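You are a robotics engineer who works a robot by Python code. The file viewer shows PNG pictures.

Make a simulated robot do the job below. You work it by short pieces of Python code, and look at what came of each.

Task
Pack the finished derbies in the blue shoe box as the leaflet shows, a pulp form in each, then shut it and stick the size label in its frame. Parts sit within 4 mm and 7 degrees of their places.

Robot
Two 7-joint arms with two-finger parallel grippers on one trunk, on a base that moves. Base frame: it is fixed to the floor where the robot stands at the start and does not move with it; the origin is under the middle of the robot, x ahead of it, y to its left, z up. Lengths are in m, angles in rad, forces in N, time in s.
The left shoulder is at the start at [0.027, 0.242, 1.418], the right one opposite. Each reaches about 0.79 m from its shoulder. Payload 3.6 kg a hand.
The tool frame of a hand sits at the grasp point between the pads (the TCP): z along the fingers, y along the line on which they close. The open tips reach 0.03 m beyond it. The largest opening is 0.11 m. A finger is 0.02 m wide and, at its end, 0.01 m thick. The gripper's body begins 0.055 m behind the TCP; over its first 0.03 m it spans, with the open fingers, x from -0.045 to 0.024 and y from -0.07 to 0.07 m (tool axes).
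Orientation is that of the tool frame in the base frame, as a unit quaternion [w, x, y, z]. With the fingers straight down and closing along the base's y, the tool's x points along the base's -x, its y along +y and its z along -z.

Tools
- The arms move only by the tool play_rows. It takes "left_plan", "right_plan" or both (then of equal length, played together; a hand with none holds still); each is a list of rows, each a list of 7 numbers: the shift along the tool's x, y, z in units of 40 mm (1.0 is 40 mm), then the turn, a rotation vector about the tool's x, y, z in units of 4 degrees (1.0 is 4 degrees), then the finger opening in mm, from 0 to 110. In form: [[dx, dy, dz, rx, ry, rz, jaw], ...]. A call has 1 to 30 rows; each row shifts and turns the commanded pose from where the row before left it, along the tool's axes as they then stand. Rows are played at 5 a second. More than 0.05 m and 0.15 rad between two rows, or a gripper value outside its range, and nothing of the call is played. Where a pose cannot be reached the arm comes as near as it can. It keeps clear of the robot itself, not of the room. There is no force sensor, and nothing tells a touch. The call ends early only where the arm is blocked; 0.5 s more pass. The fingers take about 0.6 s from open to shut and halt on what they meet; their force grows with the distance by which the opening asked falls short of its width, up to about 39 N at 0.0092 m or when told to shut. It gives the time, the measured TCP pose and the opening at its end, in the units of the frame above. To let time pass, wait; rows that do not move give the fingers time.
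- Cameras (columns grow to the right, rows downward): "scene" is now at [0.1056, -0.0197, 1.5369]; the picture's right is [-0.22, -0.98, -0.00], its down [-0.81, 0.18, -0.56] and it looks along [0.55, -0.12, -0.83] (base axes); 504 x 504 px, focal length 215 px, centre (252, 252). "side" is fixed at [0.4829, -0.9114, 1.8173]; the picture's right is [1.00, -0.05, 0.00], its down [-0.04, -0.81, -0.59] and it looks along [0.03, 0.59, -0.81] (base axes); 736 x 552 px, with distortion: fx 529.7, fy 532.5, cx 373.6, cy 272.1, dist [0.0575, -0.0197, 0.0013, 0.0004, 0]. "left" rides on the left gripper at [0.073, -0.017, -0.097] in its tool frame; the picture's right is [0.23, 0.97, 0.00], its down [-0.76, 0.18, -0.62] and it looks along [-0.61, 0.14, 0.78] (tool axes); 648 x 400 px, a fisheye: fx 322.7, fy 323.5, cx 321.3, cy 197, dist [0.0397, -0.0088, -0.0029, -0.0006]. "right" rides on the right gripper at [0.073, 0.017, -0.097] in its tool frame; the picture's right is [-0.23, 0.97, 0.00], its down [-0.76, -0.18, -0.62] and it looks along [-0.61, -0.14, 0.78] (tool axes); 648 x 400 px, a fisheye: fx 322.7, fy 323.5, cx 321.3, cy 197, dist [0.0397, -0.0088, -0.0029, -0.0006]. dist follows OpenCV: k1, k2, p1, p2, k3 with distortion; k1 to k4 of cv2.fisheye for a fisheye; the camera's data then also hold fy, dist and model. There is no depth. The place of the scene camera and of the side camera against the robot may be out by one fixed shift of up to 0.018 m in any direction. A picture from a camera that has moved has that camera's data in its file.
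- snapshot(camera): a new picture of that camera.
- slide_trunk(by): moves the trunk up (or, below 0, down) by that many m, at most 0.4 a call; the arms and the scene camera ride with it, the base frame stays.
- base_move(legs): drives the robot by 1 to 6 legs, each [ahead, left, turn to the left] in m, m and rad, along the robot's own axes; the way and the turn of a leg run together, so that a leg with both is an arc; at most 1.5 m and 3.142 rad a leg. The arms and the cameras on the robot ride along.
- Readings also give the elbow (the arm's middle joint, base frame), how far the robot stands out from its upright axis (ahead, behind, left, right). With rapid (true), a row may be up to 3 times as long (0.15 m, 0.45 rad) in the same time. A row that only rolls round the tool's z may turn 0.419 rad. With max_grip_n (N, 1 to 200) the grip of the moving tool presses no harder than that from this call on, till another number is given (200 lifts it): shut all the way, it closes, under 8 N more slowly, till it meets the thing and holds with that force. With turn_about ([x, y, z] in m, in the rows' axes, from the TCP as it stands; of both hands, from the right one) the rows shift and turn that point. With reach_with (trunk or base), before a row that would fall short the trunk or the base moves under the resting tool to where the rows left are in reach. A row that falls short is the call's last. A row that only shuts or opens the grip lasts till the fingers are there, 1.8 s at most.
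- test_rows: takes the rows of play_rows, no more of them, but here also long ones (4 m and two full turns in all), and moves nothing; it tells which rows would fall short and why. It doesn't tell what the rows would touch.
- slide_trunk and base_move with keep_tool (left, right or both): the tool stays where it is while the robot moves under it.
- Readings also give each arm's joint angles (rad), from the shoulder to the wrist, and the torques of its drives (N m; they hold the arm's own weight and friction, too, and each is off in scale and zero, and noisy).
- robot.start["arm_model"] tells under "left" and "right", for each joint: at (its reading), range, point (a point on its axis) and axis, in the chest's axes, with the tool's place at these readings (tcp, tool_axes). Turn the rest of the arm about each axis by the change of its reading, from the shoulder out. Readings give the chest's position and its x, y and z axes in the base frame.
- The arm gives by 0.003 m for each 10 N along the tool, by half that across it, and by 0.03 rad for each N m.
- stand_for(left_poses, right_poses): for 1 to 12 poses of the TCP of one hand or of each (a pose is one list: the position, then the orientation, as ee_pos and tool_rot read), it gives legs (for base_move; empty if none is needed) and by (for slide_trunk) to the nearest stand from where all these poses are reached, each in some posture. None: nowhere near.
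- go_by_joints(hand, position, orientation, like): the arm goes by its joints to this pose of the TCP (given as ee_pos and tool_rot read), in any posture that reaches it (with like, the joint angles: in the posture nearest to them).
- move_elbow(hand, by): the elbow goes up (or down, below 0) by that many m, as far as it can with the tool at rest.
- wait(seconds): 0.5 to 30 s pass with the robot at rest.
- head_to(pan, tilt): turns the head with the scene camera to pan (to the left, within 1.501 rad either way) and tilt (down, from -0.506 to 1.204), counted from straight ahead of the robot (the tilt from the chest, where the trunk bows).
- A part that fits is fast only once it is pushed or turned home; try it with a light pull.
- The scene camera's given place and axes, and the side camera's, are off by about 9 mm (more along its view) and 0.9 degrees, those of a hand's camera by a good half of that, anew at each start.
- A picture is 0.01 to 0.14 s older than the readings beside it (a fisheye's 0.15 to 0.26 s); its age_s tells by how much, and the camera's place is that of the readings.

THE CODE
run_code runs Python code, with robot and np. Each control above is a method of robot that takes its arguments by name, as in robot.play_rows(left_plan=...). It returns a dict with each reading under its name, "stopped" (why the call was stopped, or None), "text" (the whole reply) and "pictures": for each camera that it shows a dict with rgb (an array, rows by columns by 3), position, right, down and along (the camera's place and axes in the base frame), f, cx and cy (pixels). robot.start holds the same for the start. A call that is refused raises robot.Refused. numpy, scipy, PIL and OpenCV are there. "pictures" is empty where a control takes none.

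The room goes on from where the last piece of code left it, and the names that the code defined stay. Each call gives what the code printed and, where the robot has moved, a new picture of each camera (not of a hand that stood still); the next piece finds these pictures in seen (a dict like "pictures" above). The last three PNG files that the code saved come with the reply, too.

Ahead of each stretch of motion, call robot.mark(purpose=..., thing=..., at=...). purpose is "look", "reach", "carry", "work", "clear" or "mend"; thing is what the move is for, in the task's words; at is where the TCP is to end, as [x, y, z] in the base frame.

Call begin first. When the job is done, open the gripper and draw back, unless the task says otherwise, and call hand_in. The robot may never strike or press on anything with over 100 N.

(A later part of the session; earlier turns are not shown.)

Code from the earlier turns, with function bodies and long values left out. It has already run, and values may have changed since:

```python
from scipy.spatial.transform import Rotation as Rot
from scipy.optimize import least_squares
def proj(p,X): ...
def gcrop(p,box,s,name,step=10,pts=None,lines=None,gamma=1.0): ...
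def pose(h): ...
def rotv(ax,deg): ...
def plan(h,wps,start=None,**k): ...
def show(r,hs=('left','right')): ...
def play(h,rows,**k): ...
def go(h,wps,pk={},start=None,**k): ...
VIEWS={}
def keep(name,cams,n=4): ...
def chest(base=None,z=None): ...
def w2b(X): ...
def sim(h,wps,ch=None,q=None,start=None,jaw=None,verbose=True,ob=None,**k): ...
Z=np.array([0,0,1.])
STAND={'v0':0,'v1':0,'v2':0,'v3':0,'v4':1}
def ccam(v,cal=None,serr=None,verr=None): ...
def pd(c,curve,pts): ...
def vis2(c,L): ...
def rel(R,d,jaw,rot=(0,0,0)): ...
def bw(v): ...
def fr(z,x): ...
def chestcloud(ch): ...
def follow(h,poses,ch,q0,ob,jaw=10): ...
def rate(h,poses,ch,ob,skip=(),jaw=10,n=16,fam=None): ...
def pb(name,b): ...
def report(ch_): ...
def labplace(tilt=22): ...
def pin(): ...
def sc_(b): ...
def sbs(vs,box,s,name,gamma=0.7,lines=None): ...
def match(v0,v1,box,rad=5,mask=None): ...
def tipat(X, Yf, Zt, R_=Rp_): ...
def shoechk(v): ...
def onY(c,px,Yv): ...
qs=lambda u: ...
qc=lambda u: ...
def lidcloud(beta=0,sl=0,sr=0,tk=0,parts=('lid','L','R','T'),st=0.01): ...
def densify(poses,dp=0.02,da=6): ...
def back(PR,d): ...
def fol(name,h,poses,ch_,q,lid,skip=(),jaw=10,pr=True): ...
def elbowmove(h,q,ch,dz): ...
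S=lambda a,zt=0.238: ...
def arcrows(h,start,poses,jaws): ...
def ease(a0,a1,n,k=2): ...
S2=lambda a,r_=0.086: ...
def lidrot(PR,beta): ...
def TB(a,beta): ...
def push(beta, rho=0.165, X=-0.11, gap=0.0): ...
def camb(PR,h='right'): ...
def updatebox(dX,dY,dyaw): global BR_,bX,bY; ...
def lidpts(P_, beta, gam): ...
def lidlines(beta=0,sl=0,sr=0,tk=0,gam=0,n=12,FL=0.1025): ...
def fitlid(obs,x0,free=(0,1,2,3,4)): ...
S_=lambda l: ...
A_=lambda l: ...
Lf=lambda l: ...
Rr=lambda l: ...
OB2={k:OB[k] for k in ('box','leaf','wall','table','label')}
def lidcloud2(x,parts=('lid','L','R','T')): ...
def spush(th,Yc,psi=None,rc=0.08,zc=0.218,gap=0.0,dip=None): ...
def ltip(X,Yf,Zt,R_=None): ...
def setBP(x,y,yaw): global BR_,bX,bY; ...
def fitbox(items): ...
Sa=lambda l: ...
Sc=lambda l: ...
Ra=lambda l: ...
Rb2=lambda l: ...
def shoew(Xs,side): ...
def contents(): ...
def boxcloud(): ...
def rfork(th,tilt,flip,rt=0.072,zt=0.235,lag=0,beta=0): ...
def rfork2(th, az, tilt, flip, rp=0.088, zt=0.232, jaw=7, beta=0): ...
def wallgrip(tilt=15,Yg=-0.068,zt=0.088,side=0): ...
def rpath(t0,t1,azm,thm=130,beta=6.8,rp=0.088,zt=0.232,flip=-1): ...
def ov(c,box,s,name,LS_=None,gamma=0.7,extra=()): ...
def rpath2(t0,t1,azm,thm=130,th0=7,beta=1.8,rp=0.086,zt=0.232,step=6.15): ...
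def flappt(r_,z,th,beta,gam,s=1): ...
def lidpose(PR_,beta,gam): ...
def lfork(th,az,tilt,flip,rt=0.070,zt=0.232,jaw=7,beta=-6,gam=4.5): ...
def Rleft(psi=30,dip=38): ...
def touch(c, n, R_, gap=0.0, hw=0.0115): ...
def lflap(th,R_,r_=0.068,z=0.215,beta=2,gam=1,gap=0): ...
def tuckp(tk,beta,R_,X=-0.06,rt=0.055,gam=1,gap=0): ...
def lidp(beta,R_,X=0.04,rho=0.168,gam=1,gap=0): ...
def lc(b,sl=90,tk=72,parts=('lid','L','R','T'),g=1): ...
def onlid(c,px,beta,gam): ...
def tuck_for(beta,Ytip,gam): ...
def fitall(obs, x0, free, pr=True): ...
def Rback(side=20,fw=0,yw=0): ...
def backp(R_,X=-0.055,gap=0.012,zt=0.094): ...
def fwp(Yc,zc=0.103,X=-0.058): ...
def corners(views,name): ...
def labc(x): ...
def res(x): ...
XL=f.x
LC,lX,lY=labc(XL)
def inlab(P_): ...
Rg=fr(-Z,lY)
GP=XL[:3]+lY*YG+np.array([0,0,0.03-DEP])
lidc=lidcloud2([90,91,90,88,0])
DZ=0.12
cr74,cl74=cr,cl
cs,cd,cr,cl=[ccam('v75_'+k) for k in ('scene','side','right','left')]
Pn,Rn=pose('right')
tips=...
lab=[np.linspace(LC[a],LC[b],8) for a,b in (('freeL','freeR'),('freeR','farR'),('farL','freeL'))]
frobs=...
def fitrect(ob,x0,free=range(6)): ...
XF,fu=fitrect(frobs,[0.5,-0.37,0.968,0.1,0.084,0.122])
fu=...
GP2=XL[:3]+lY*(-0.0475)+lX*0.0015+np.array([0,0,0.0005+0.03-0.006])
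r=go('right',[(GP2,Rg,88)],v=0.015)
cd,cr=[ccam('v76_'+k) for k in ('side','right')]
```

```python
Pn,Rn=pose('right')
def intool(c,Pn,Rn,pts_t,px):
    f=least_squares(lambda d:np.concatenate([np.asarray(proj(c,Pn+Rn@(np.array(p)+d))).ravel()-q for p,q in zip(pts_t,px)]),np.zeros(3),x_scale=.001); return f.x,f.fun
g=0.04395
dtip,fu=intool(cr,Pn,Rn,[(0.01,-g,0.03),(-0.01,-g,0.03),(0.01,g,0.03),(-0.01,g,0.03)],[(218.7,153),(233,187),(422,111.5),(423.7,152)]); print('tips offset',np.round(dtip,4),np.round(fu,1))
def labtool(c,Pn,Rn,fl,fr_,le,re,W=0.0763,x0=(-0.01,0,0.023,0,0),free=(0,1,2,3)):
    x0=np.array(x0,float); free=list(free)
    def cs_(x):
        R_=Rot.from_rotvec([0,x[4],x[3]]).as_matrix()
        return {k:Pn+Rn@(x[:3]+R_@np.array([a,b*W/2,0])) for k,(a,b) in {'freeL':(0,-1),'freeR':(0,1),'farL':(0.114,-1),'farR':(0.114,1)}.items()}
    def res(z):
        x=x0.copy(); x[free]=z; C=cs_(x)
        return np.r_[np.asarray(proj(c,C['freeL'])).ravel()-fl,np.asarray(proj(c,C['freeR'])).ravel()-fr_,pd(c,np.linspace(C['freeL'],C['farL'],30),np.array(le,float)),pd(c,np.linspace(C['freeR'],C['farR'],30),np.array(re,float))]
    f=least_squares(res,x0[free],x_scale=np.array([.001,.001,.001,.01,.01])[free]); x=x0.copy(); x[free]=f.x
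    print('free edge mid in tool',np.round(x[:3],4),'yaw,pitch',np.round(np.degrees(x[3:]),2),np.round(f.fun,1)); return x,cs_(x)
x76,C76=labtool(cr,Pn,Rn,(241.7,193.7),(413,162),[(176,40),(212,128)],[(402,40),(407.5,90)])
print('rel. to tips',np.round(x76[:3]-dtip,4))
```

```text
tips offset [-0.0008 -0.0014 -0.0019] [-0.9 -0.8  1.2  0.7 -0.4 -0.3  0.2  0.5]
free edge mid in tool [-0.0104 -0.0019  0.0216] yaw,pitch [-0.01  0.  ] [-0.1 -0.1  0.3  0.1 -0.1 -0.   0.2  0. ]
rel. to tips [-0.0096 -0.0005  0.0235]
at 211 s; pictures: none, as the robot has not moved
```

```python
r=play('right',[[0,0,0,0,0,0,70]],max_grip_n=10)
STAND['v77']=3; keep('v77',['side','right'])
cd,cr=[ccam('v77_'+k) for k in ('side','right')]
gcrop(cr,(170,40,490,230),5,'a.png',gamma=0.7); gcrop(cd,(410,280,525,372),10,'b.png')
```

```text
t 212.4 stopped: None base [0.1465, -0.4755, 0.44] chest [0.1547, -0.4723, 1.4137]
right [0.6574, -0.3959, 0.9459] [-0.001, 0.998, 0.067, -0.003] open 0.0753 elbow [0.4962, -0.6287, 1.1992] q [0.771, 0.223, -0.944, 1.023, 1.244, -1.721, -1.707] tq [13.88, -0.89, 3.72, 4.82, 0.01, -0.09, 0.05]
at 212 s; pictures: scene, right, side, a.png, b.png
```

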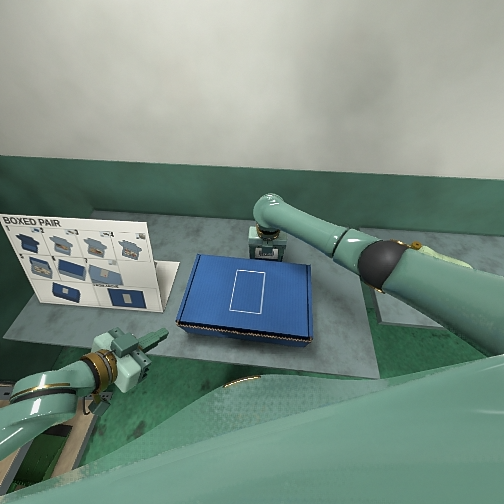

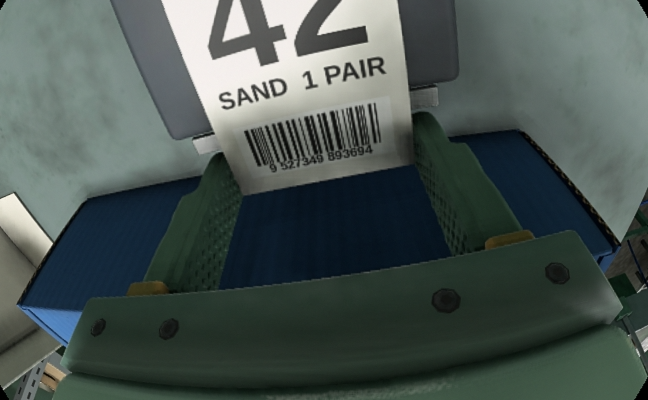

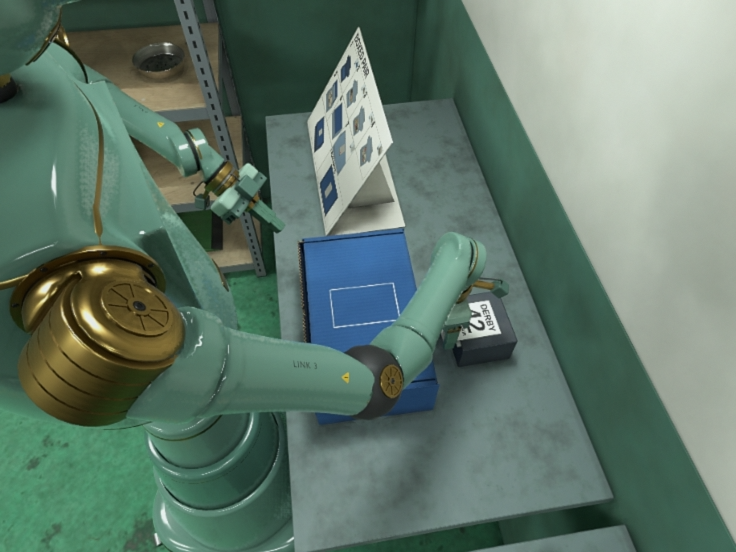

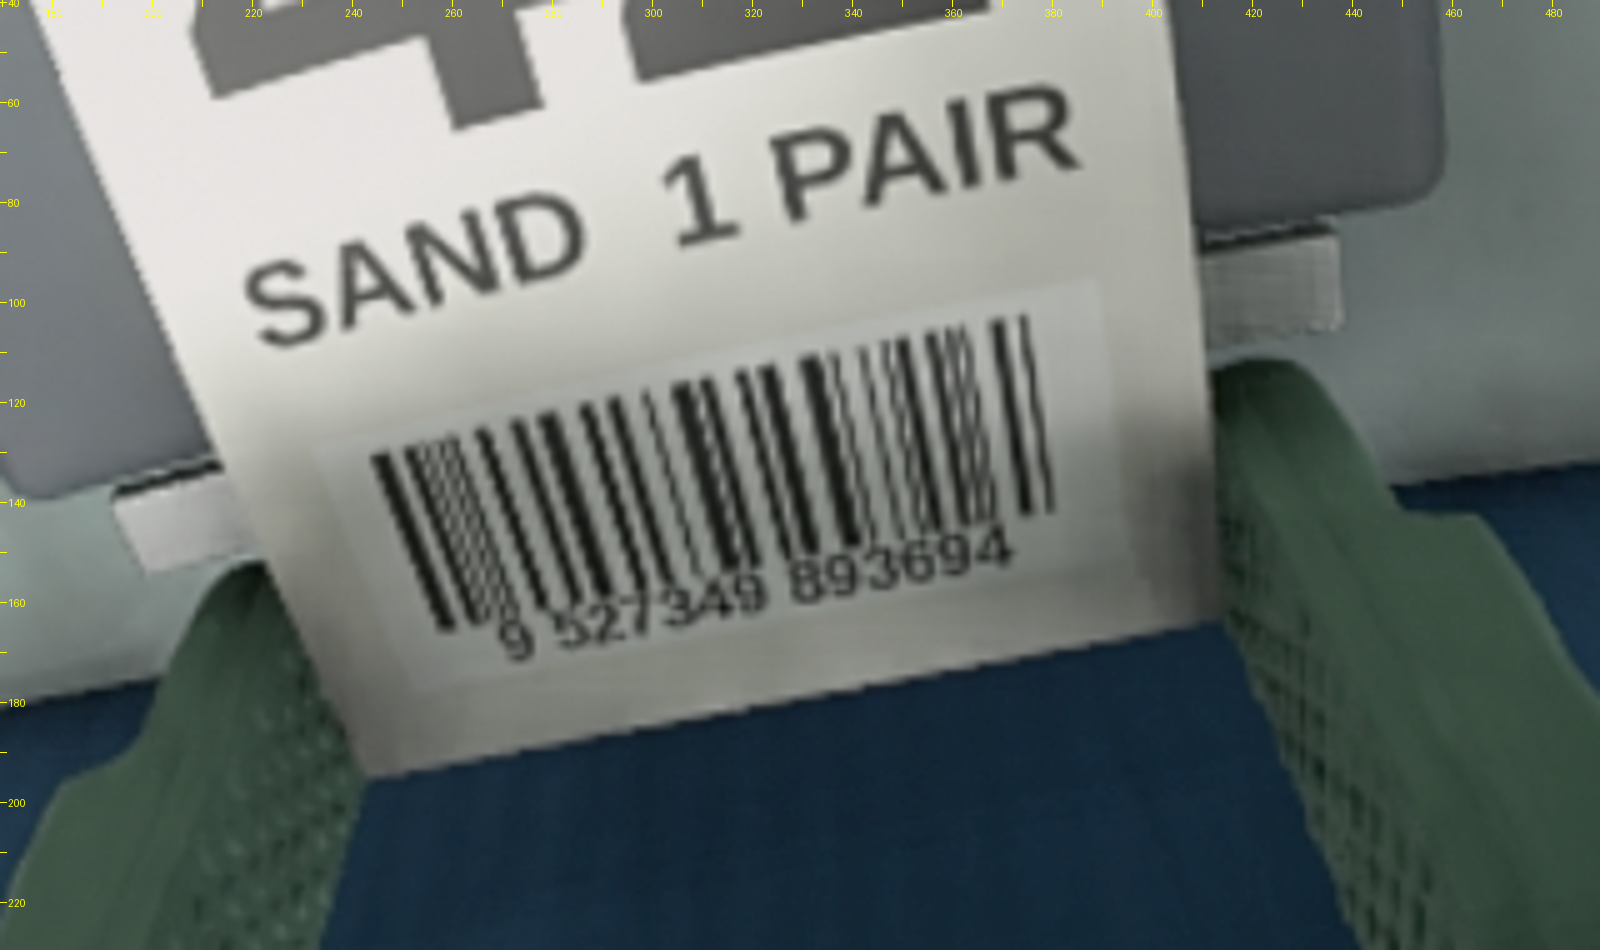

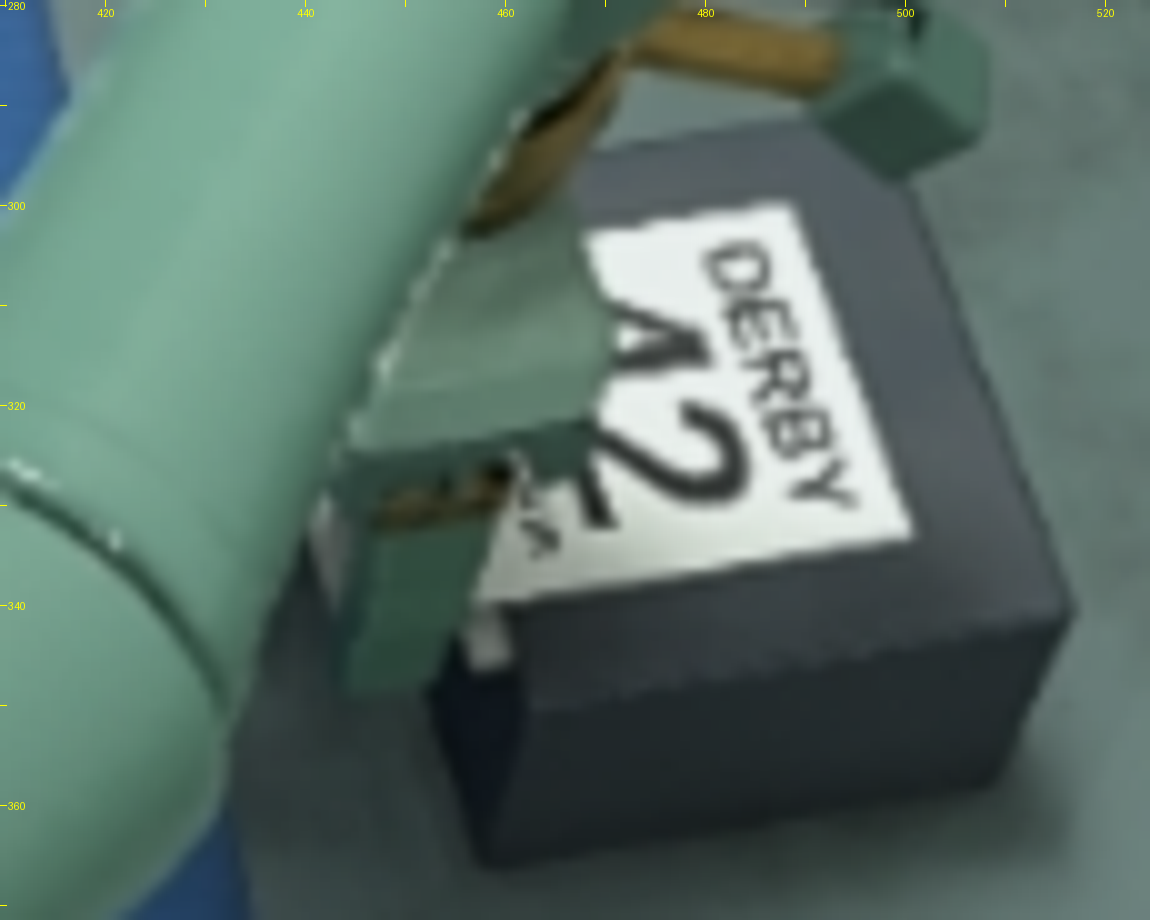

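```python
Pn,Rn=pose('right')
PPl=XF[:3]+np.array([np.cos(XF[3]),np.sin(XF[3]),0])*(-0.0475)+[0,0,0.031]
robot.mark(purpose='carry',thing='size label',at=[float(v) for v in PPl])
d=-0.005*lY+np.array([0,0,0.018])
r=play('right',[rel(Rn,d*k,70) for k in (0.15,0.35,0.5)])
STAND['v78']=3; keep('v78',['side','right'])
cd,cr=[ccam('v78_'+k) for k in ('side','right')]
gcrop(cr,(130,0,490,230),4.4,'a.png',gamma=0.7); gcrop(cd,(410,280,525,372),10,'b.png')
```

```text
t 213.4 stopped: None base [0.1465, -0.4755, 0.44] chest [0.1548, -0.4723, 1.4137]
right [0.652, -0.3953, 0.9629] [-0.001, 0.998, 0.067, -0.002] open 0.0753 elbow [0.5007, -0.6379, 1.2008] q [0.766, 0.251, -0.939, 1.117, 1.283, -1.799, -1.634] tq [13.24, 0.21, 4.07, 4.95, 0.09, -0.18, 0.07]
at 213 s; pictures: scene, right, side, a.png, b.png
```

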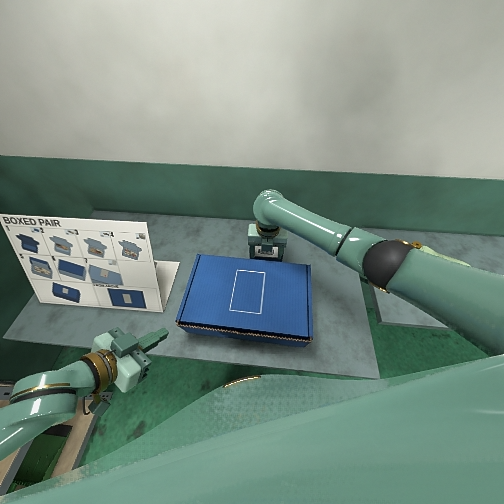

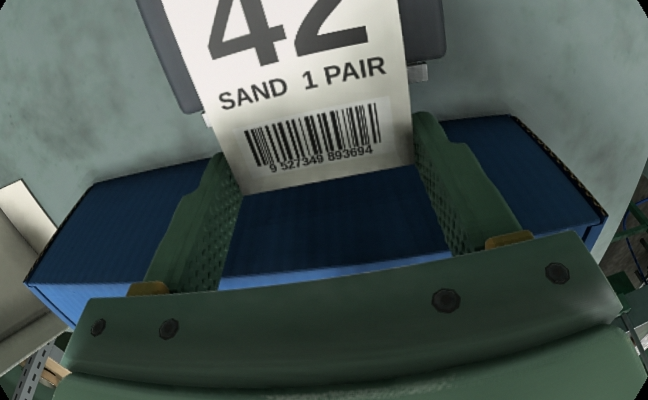

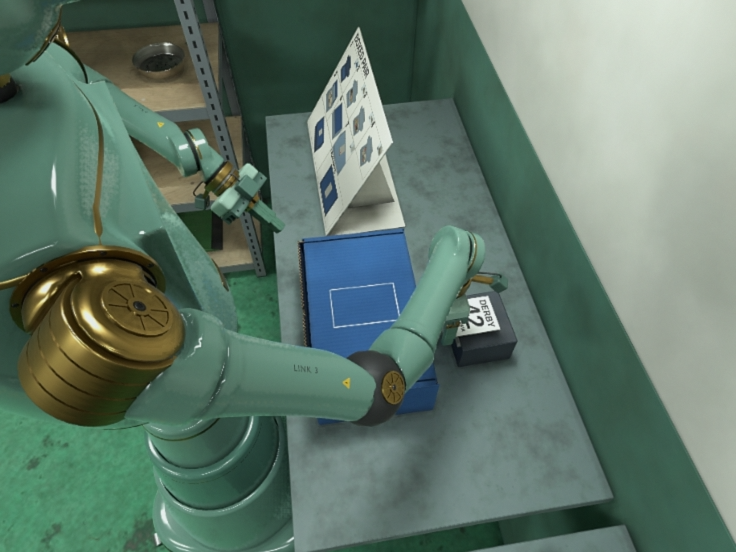

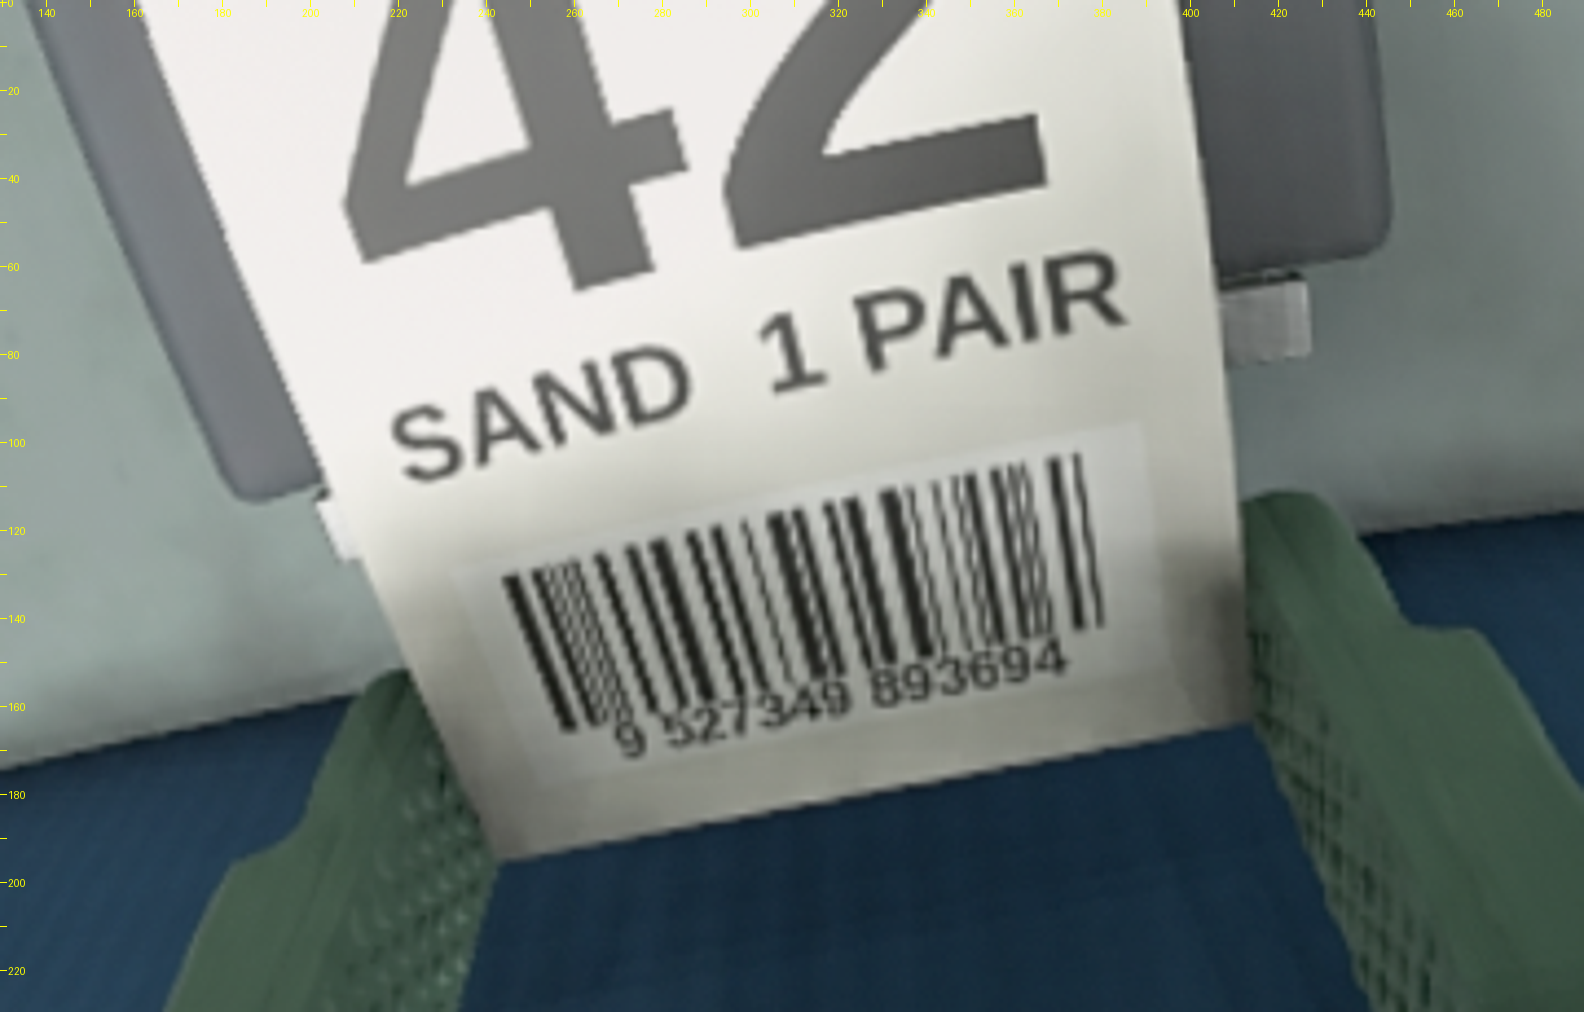

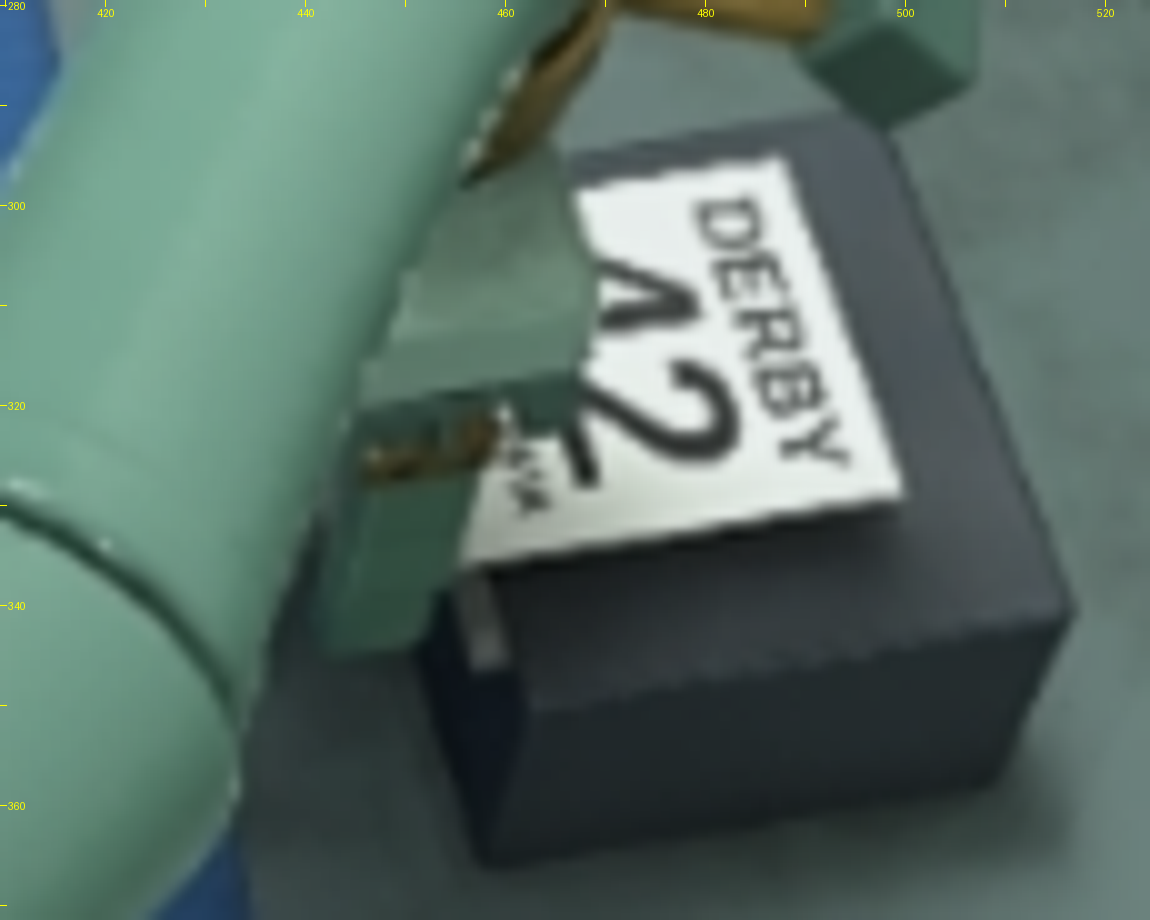

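```python
Pn,Rn=pose('right')
x78,_=labtool(cr,Pn,Rn,(243,195.2),(414,163.2),[(160.5,0),(211,126)],[(398,0),(409,90)],free=(0,1,2,3,4))
FC=XF[:3]+[-0.0003,-0.0008,0]; fyaw=np.radians(4.95); fY=np.array([np.cos(fyaw),np.sin(fyaw),0]); fX=np.array([np.sin(fyaw),-np.cos(fyaw),0])
def placepose(h,tilt=3.5,dx=0,dy=0,dyaw=0):
    R_=rotv(Z,dyaw)@rotv(fX,-tilt)@fr(-Z,fY); ct=np.array([-0.0106+0.057,-0.0014,0.0216])
    c=FC+fX*dx+fY*dy; P_=c-R_@ct; P_[2]=FC[2]+0.0305+h
    return P_,R_
pp=placepose(0.012); print(pp[0],'far edge above lid',(pp[0]+pp[1]@[0.1034,0,0.0235])[2]-FC[2],'near',(pp[0]+pp[1]@[-0.0106,0,0.0235])[2]-FC[2])
wr=[(np.r_[Pn[:2],FC[2]+0.03+0.04],Rn,70),(pp[0]+[0,0,0.028],pp[1],70),(*pp,70)]
sim('right',wr,ob={**OB2,'lid':lidc,'chest':chestcloud(chest())},blend=[0.035,0.025],v=0.028)
r=go('right',wr,blend=[0.035,0.025],v=0.028)
STAND['v79']=3; keep('v79',['side','right','left','scene'])
cs,cd,cr,cl=[ccam('v79_'+k) for k in ('scene','side','right','left')]
gcrop(cr,(130,0,490,230),4.4,'a.png',gamma=0.8); gcrop(cl,(120,60,320,180),7.5,'b.png'); gcrop(cs,(210,250,290,330),13,'c.png')
```

```text
free edge mid in tool [-0.0108 -0.0015  0.021 ] yaw,pitch [0.08 0.9 ] [-0.2 -0.2  0.3  0.2  0.1 -0.3  0.   0.2]
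[ 0.4585 -0.3744  1.0099] far edge above lid 0.012731413249181811 near 0.01969094675615546
12 rows err 0.0000 lim 0.58 dq 0.12 q [ 0.61  0.28 -1.12  1.78  1.51 -2.21 -0.81] elbow [ 0.466 -0.661  1.165] [('fing-lid', 0.013, 11), ('fing-box', 0.025, 0), ('upper-chest', 0.026, 0), ('fing-label', 0.046, 0), ('body-lid', 0.066, 0)]
t 216.1 stopped: None base [0.1465, -0.4755, 0.44] chest [0.1552, -0.4731, 1.4123]
right [0.4584, -0.3749, 1.0084] [0.007, 0.999, 0.042, -0.027] open 0.0753 elbow [0.4712, -0.6594, 1.1684] q [0.63, 0.284, -1.155, 1.777, 1.511, -2.199, -0.799] tq [9.44, -1.5, 4.29, 5.38, 0.0, 0.0, 0.01]
at 216 s; pictures: scene, right, side, a.png, b.png, c.png
```

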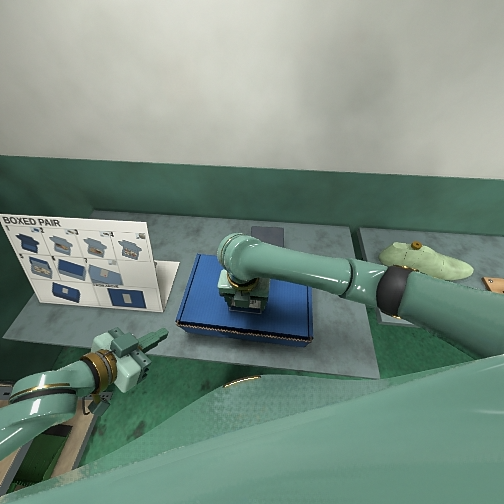

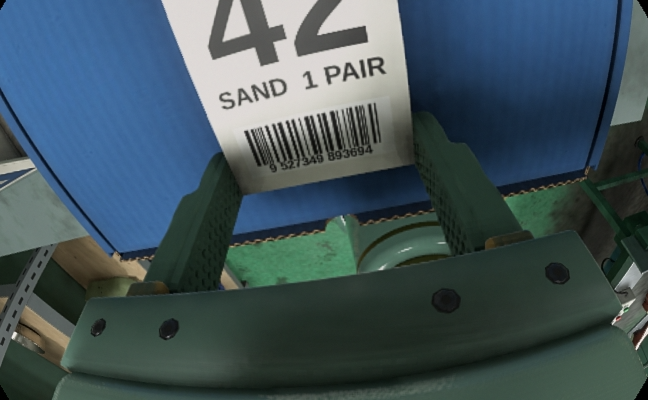

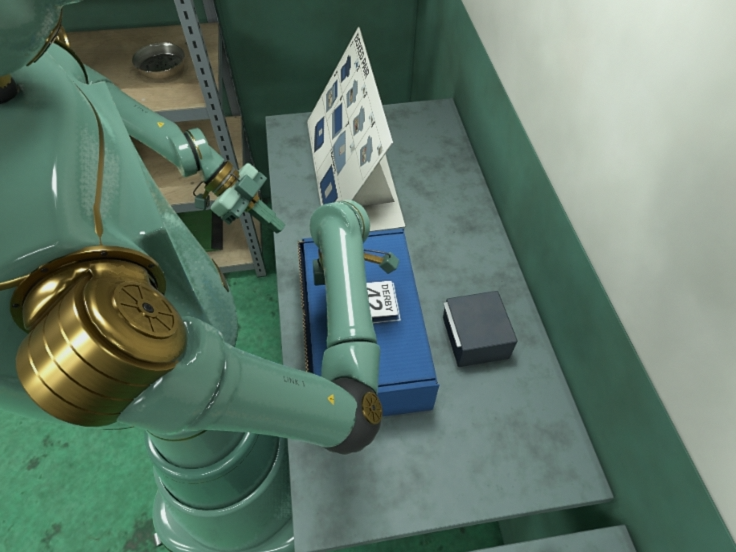

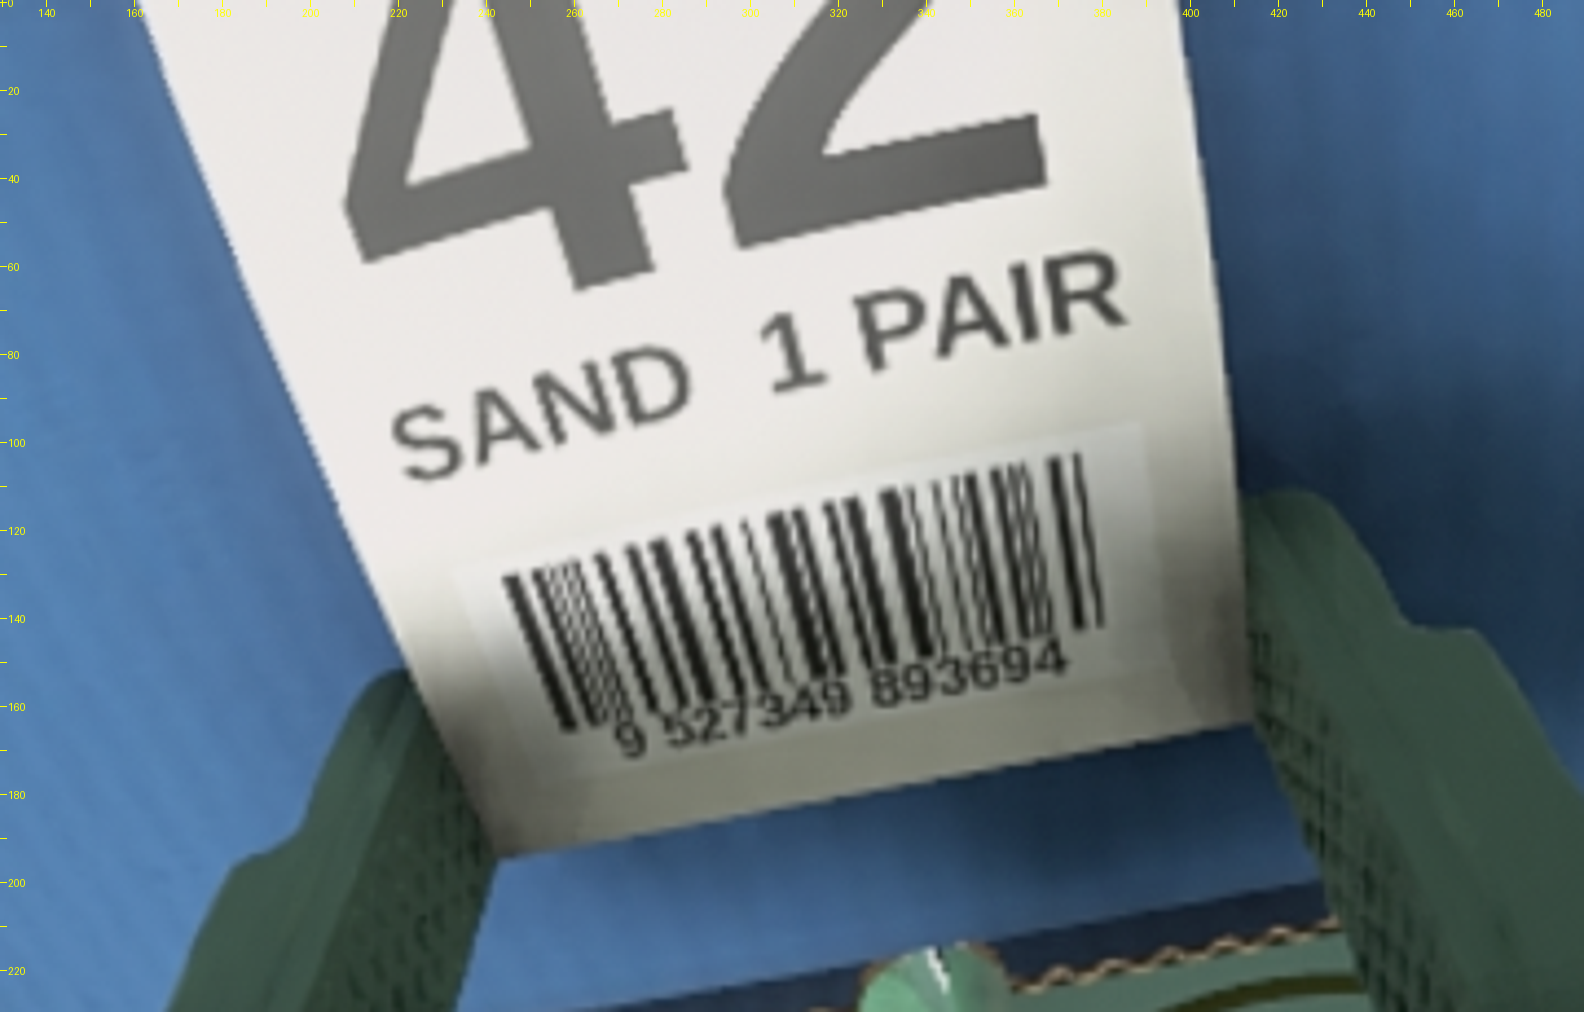

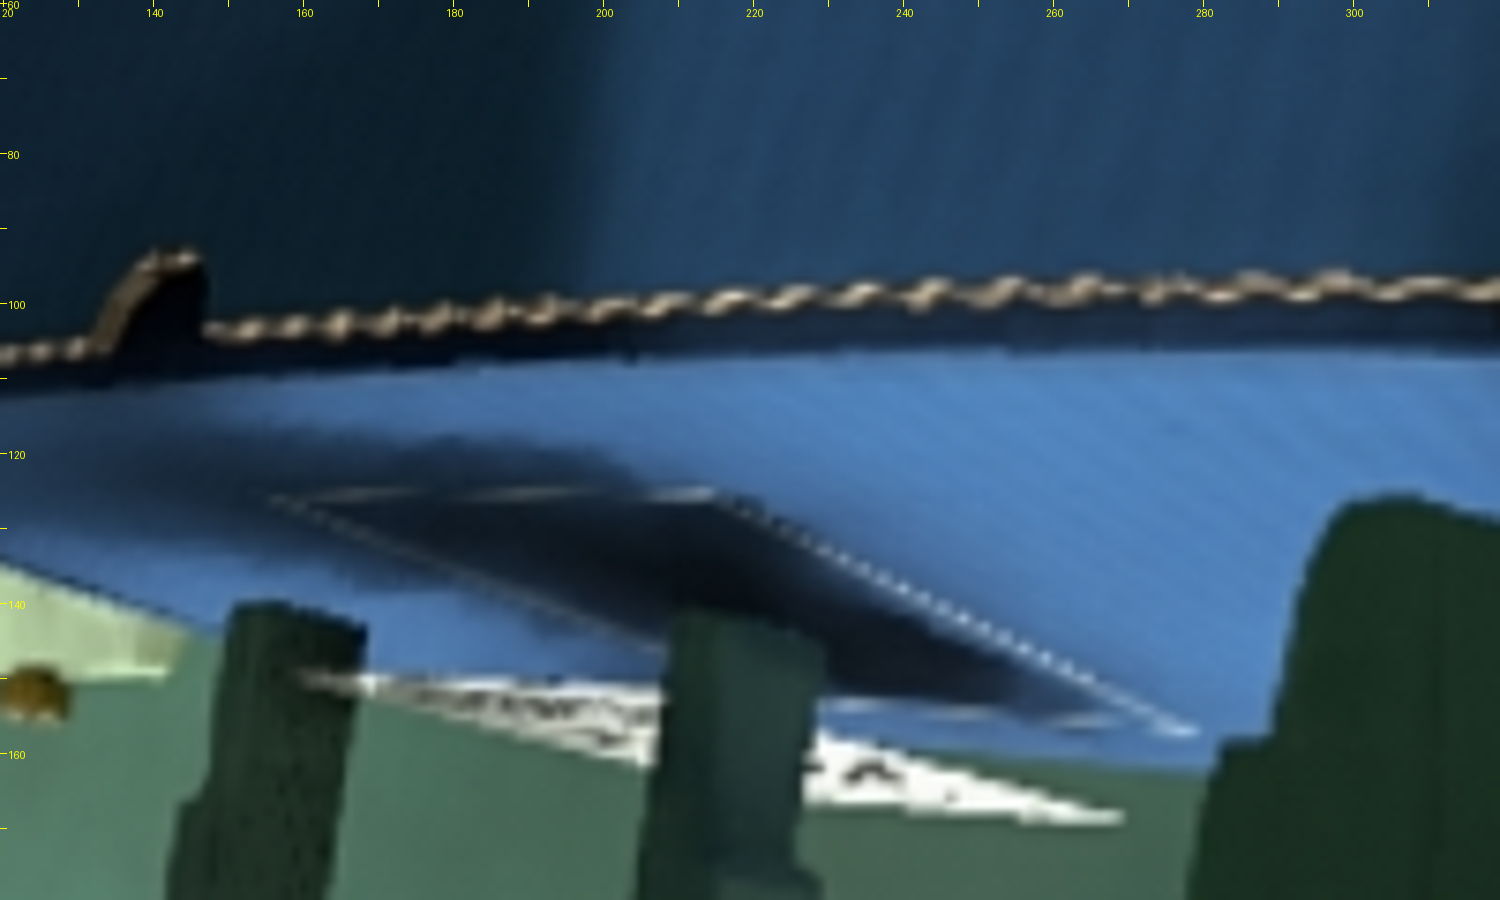

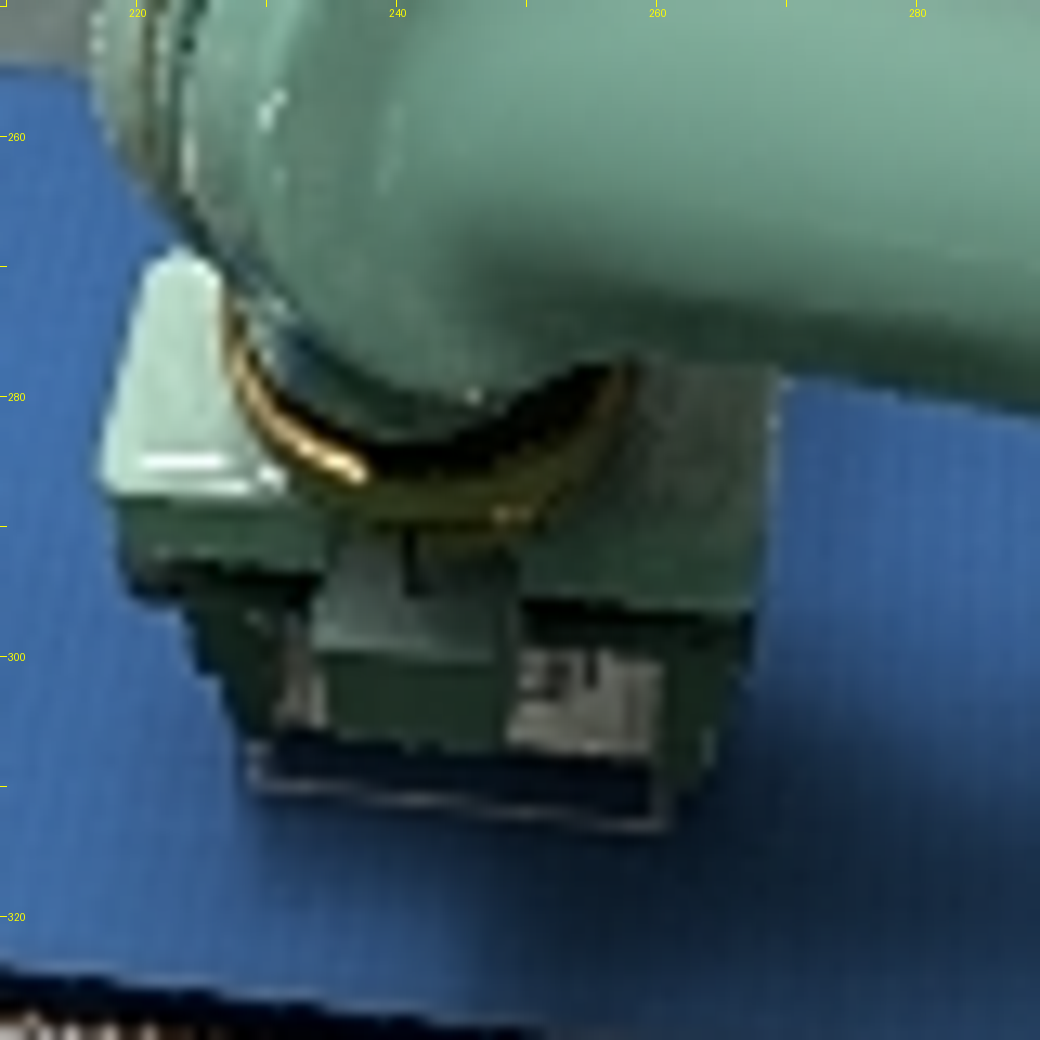

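```python
print([k for k in VIEWS if k.startswith('v7')])
print(pose('right'))
```

```text
['v7_right', 'v7_scene', 'v7_side', 'v7_left', 'v70_right', 'v70_side', 'v70_scene', 'v70_left', 'v71_left', 'v71_scene', 'v72_right', 'v72_side', 'v72_scene', 'v72_left', 'v73_side', 'v73_scene', 'v73_left', 'v74_side', 'v74_scene', 'v74_left', 'v74_right', 'v75_side', 'v75_scene', 'v75_left', 'v75_right', 'v76_side', 'v76_right', 'v77_side', 'v77_right', 'v78_side', 'v78_right', 'v79_side', 'v79_right', 'v79_left', 'v79_scene']
(array([ 0.4584, -0.3749,  1.0084]), array([[ 0.995 ,  0.0842, -0.0533],
       [ 0.0835, -0.9964, -0.0162],
       [-0.0545,  0.0117, -0.9984]]))
at 216 s; pictures: none, as the robot has not moved
```

```python
Pn,Rn=pose('right')
def labcorn(Pn,Rn,x=(-0.0107,-0.0015,0.022)):
    W=0.0763
    return np.array([Pn+Rn@(np.array(x)+[a,b*W/2,0]) for a,b in [(0,-1),(0,1),(0.114,1),(0.114,-1),(0,-1)]])
def dens(C,n=12): return np.concatenate([np.linspace(C[i],C[i+1],n) for i in range(len(C)-1)])
Cf,_,_=labc(XF)
FR=np.array([Cf[k] for k in ('freeL','freeR','farR','farL','freeL')])
LC=labcorn(Pn,Rn)
print(LC, FR)
for cam,nm in (('side','a.png'),('left','b.png'),('scene','c.png')):
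    c=ccam('v79_'+cam)
    px=np.asarray(proj(c,np.r_[LC,FR])).reshape(-1,2)
    b=(int(px[:,0].min()-20),int(px[:,1].min()-20),int(px[:,0].max()+20),int(px[:,1].max()+20))
    s=min(900/(b[2]-b[0]),900/(b[3]-b[1]))
    gcrop(c,b,s,nm,lines=vis2(c,[dens(LC),dens(FR)]),gamma=0.8)
```

```text
[[ 0.4432 -0.3366  0.9866]
 [ 0.4497 -0.4127  0.9874]
 [ 0.5631 -0.4031  0.9812]
 [ 0.5567 -0.3271  0.9803]
 [ 0.4432 -0.3366  0.9866]] [[ 0.4385 -0.3321  0.9674]
 [ 0.4455 -0.4149  0.9674]
 [ 0.5685 -0.4045  0.9674]
 [ 0.5615 -0.3217  0.9674]
 [ 0.4385 -0.3321  0.9674]]
at 216 s; pictures: a.png, b.png, c.png
```

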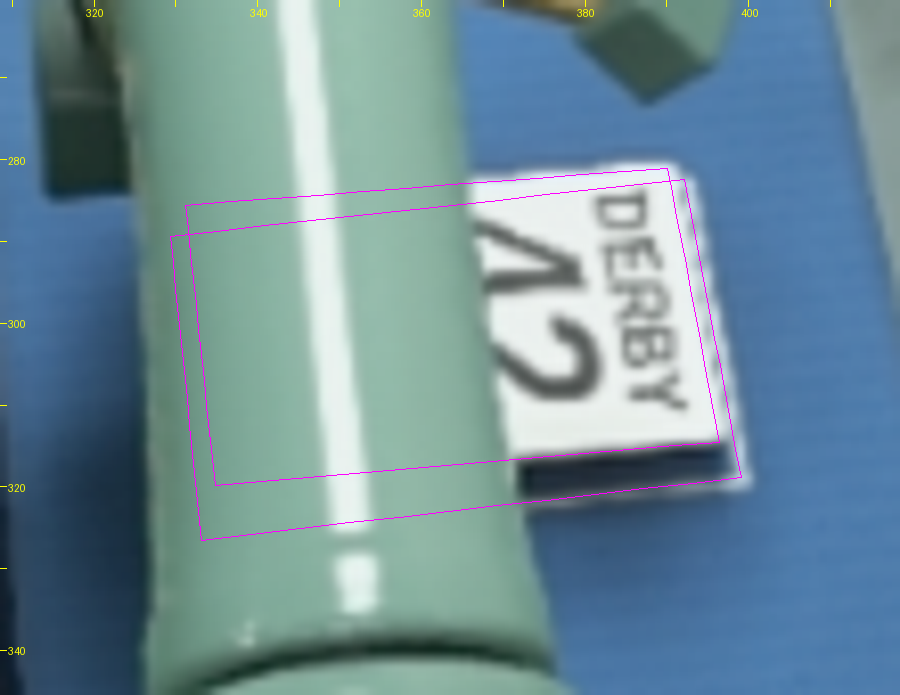

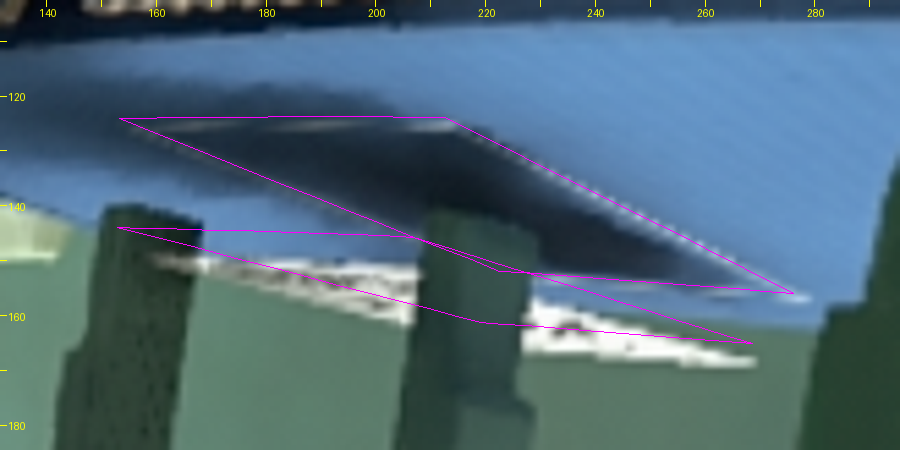

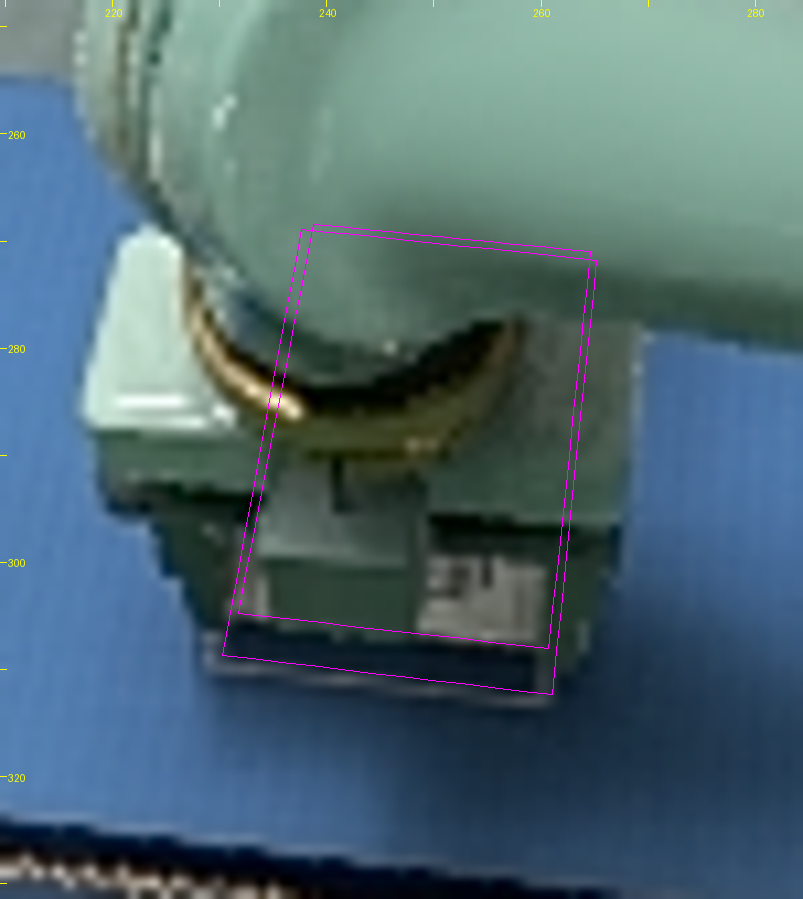

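```python
P1,R1=placepose(0.002,tilt=4.0)
print(P1, pp[0], Pn)
robot.mark(purpose='carry',thing='size label',at=[float(v) for v in P1])
```

```text
[ 0.4587 -0.3743  0.9999] [ 0.4585 -0.3744  1.0099] [ 0.4584 -0.3749  1.0084]
at 216 s; pictures: none, as the robot has not moved
```

```python
rows=plan('right',[(P1,R1,70)],v=0.004)
print(np.round(rows,3))
r=play('right',rows)
STAND['v80']=3; keep('v80',['side','left','right','scene'])
Pn,Rn=pose('right'); LC=labcorn(Pn,Rn); print(Pn,LC)
for cam,nm in (('side','a.png'),('left','b.png')):
    c=ccam('v80_'+cam)
    px=np.asarray(proj(c,np.r_[LC,FR])).reshape(-1,2)
    b=(int(px[:,0].min()-20),int(px[:,1].min()-20),int(px[:,0].max()+20),int(px[:,1].max()+20))
    s=min(900/(b[2]-b[0]),900/(b[3]-b[1]))
    gcrop(c,b,s,nm,gamma=0.8)
```

```text
[[ 0.004 -0.003  0.04   0.032 -0.042 -0.008 70.   ]
 [ 0.008 -0.006  0.081  0.064 -0.084 -0.015 70.   ]
 [ 0.006 -0.004  0.061  0.048 -0.063 -0.011 70.   ]
 [ 0.003 -0.002  0.028  0.022 -0.029 -0.005 70.   ]]
t 217.4 stopped: None base [0.1465, -0.4755, 0.44] chest [0.1553, -0.4731, 1.4123]
right [0.4575, -0.3743, 1.0027] [-0.002, 0.998, 0.043, -0.034] open 0.0753 elbow [0.4688, -0.663, 1.1667] q [0.613, 0.286, -1.143, 1.763, 1.48, -2.157, -0.846] tq [9.9, -2.33, 4.41, 4.8, 0.02, 0.02, 0.0]
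[ 0.4575 -0.3743  1.0027] [[ 0.442  -0.3357  0.9818]
 [ 0.4485 -0.4117  0.9812]
 [ 0.5618 -0.4019  0.9735]
 [ 0.5553 -0.3259  0.974 ]
 [ 0.442  -0.3357  0.9818]]
at 217 s; pictures: scene, right, side, a.png, b.png
```

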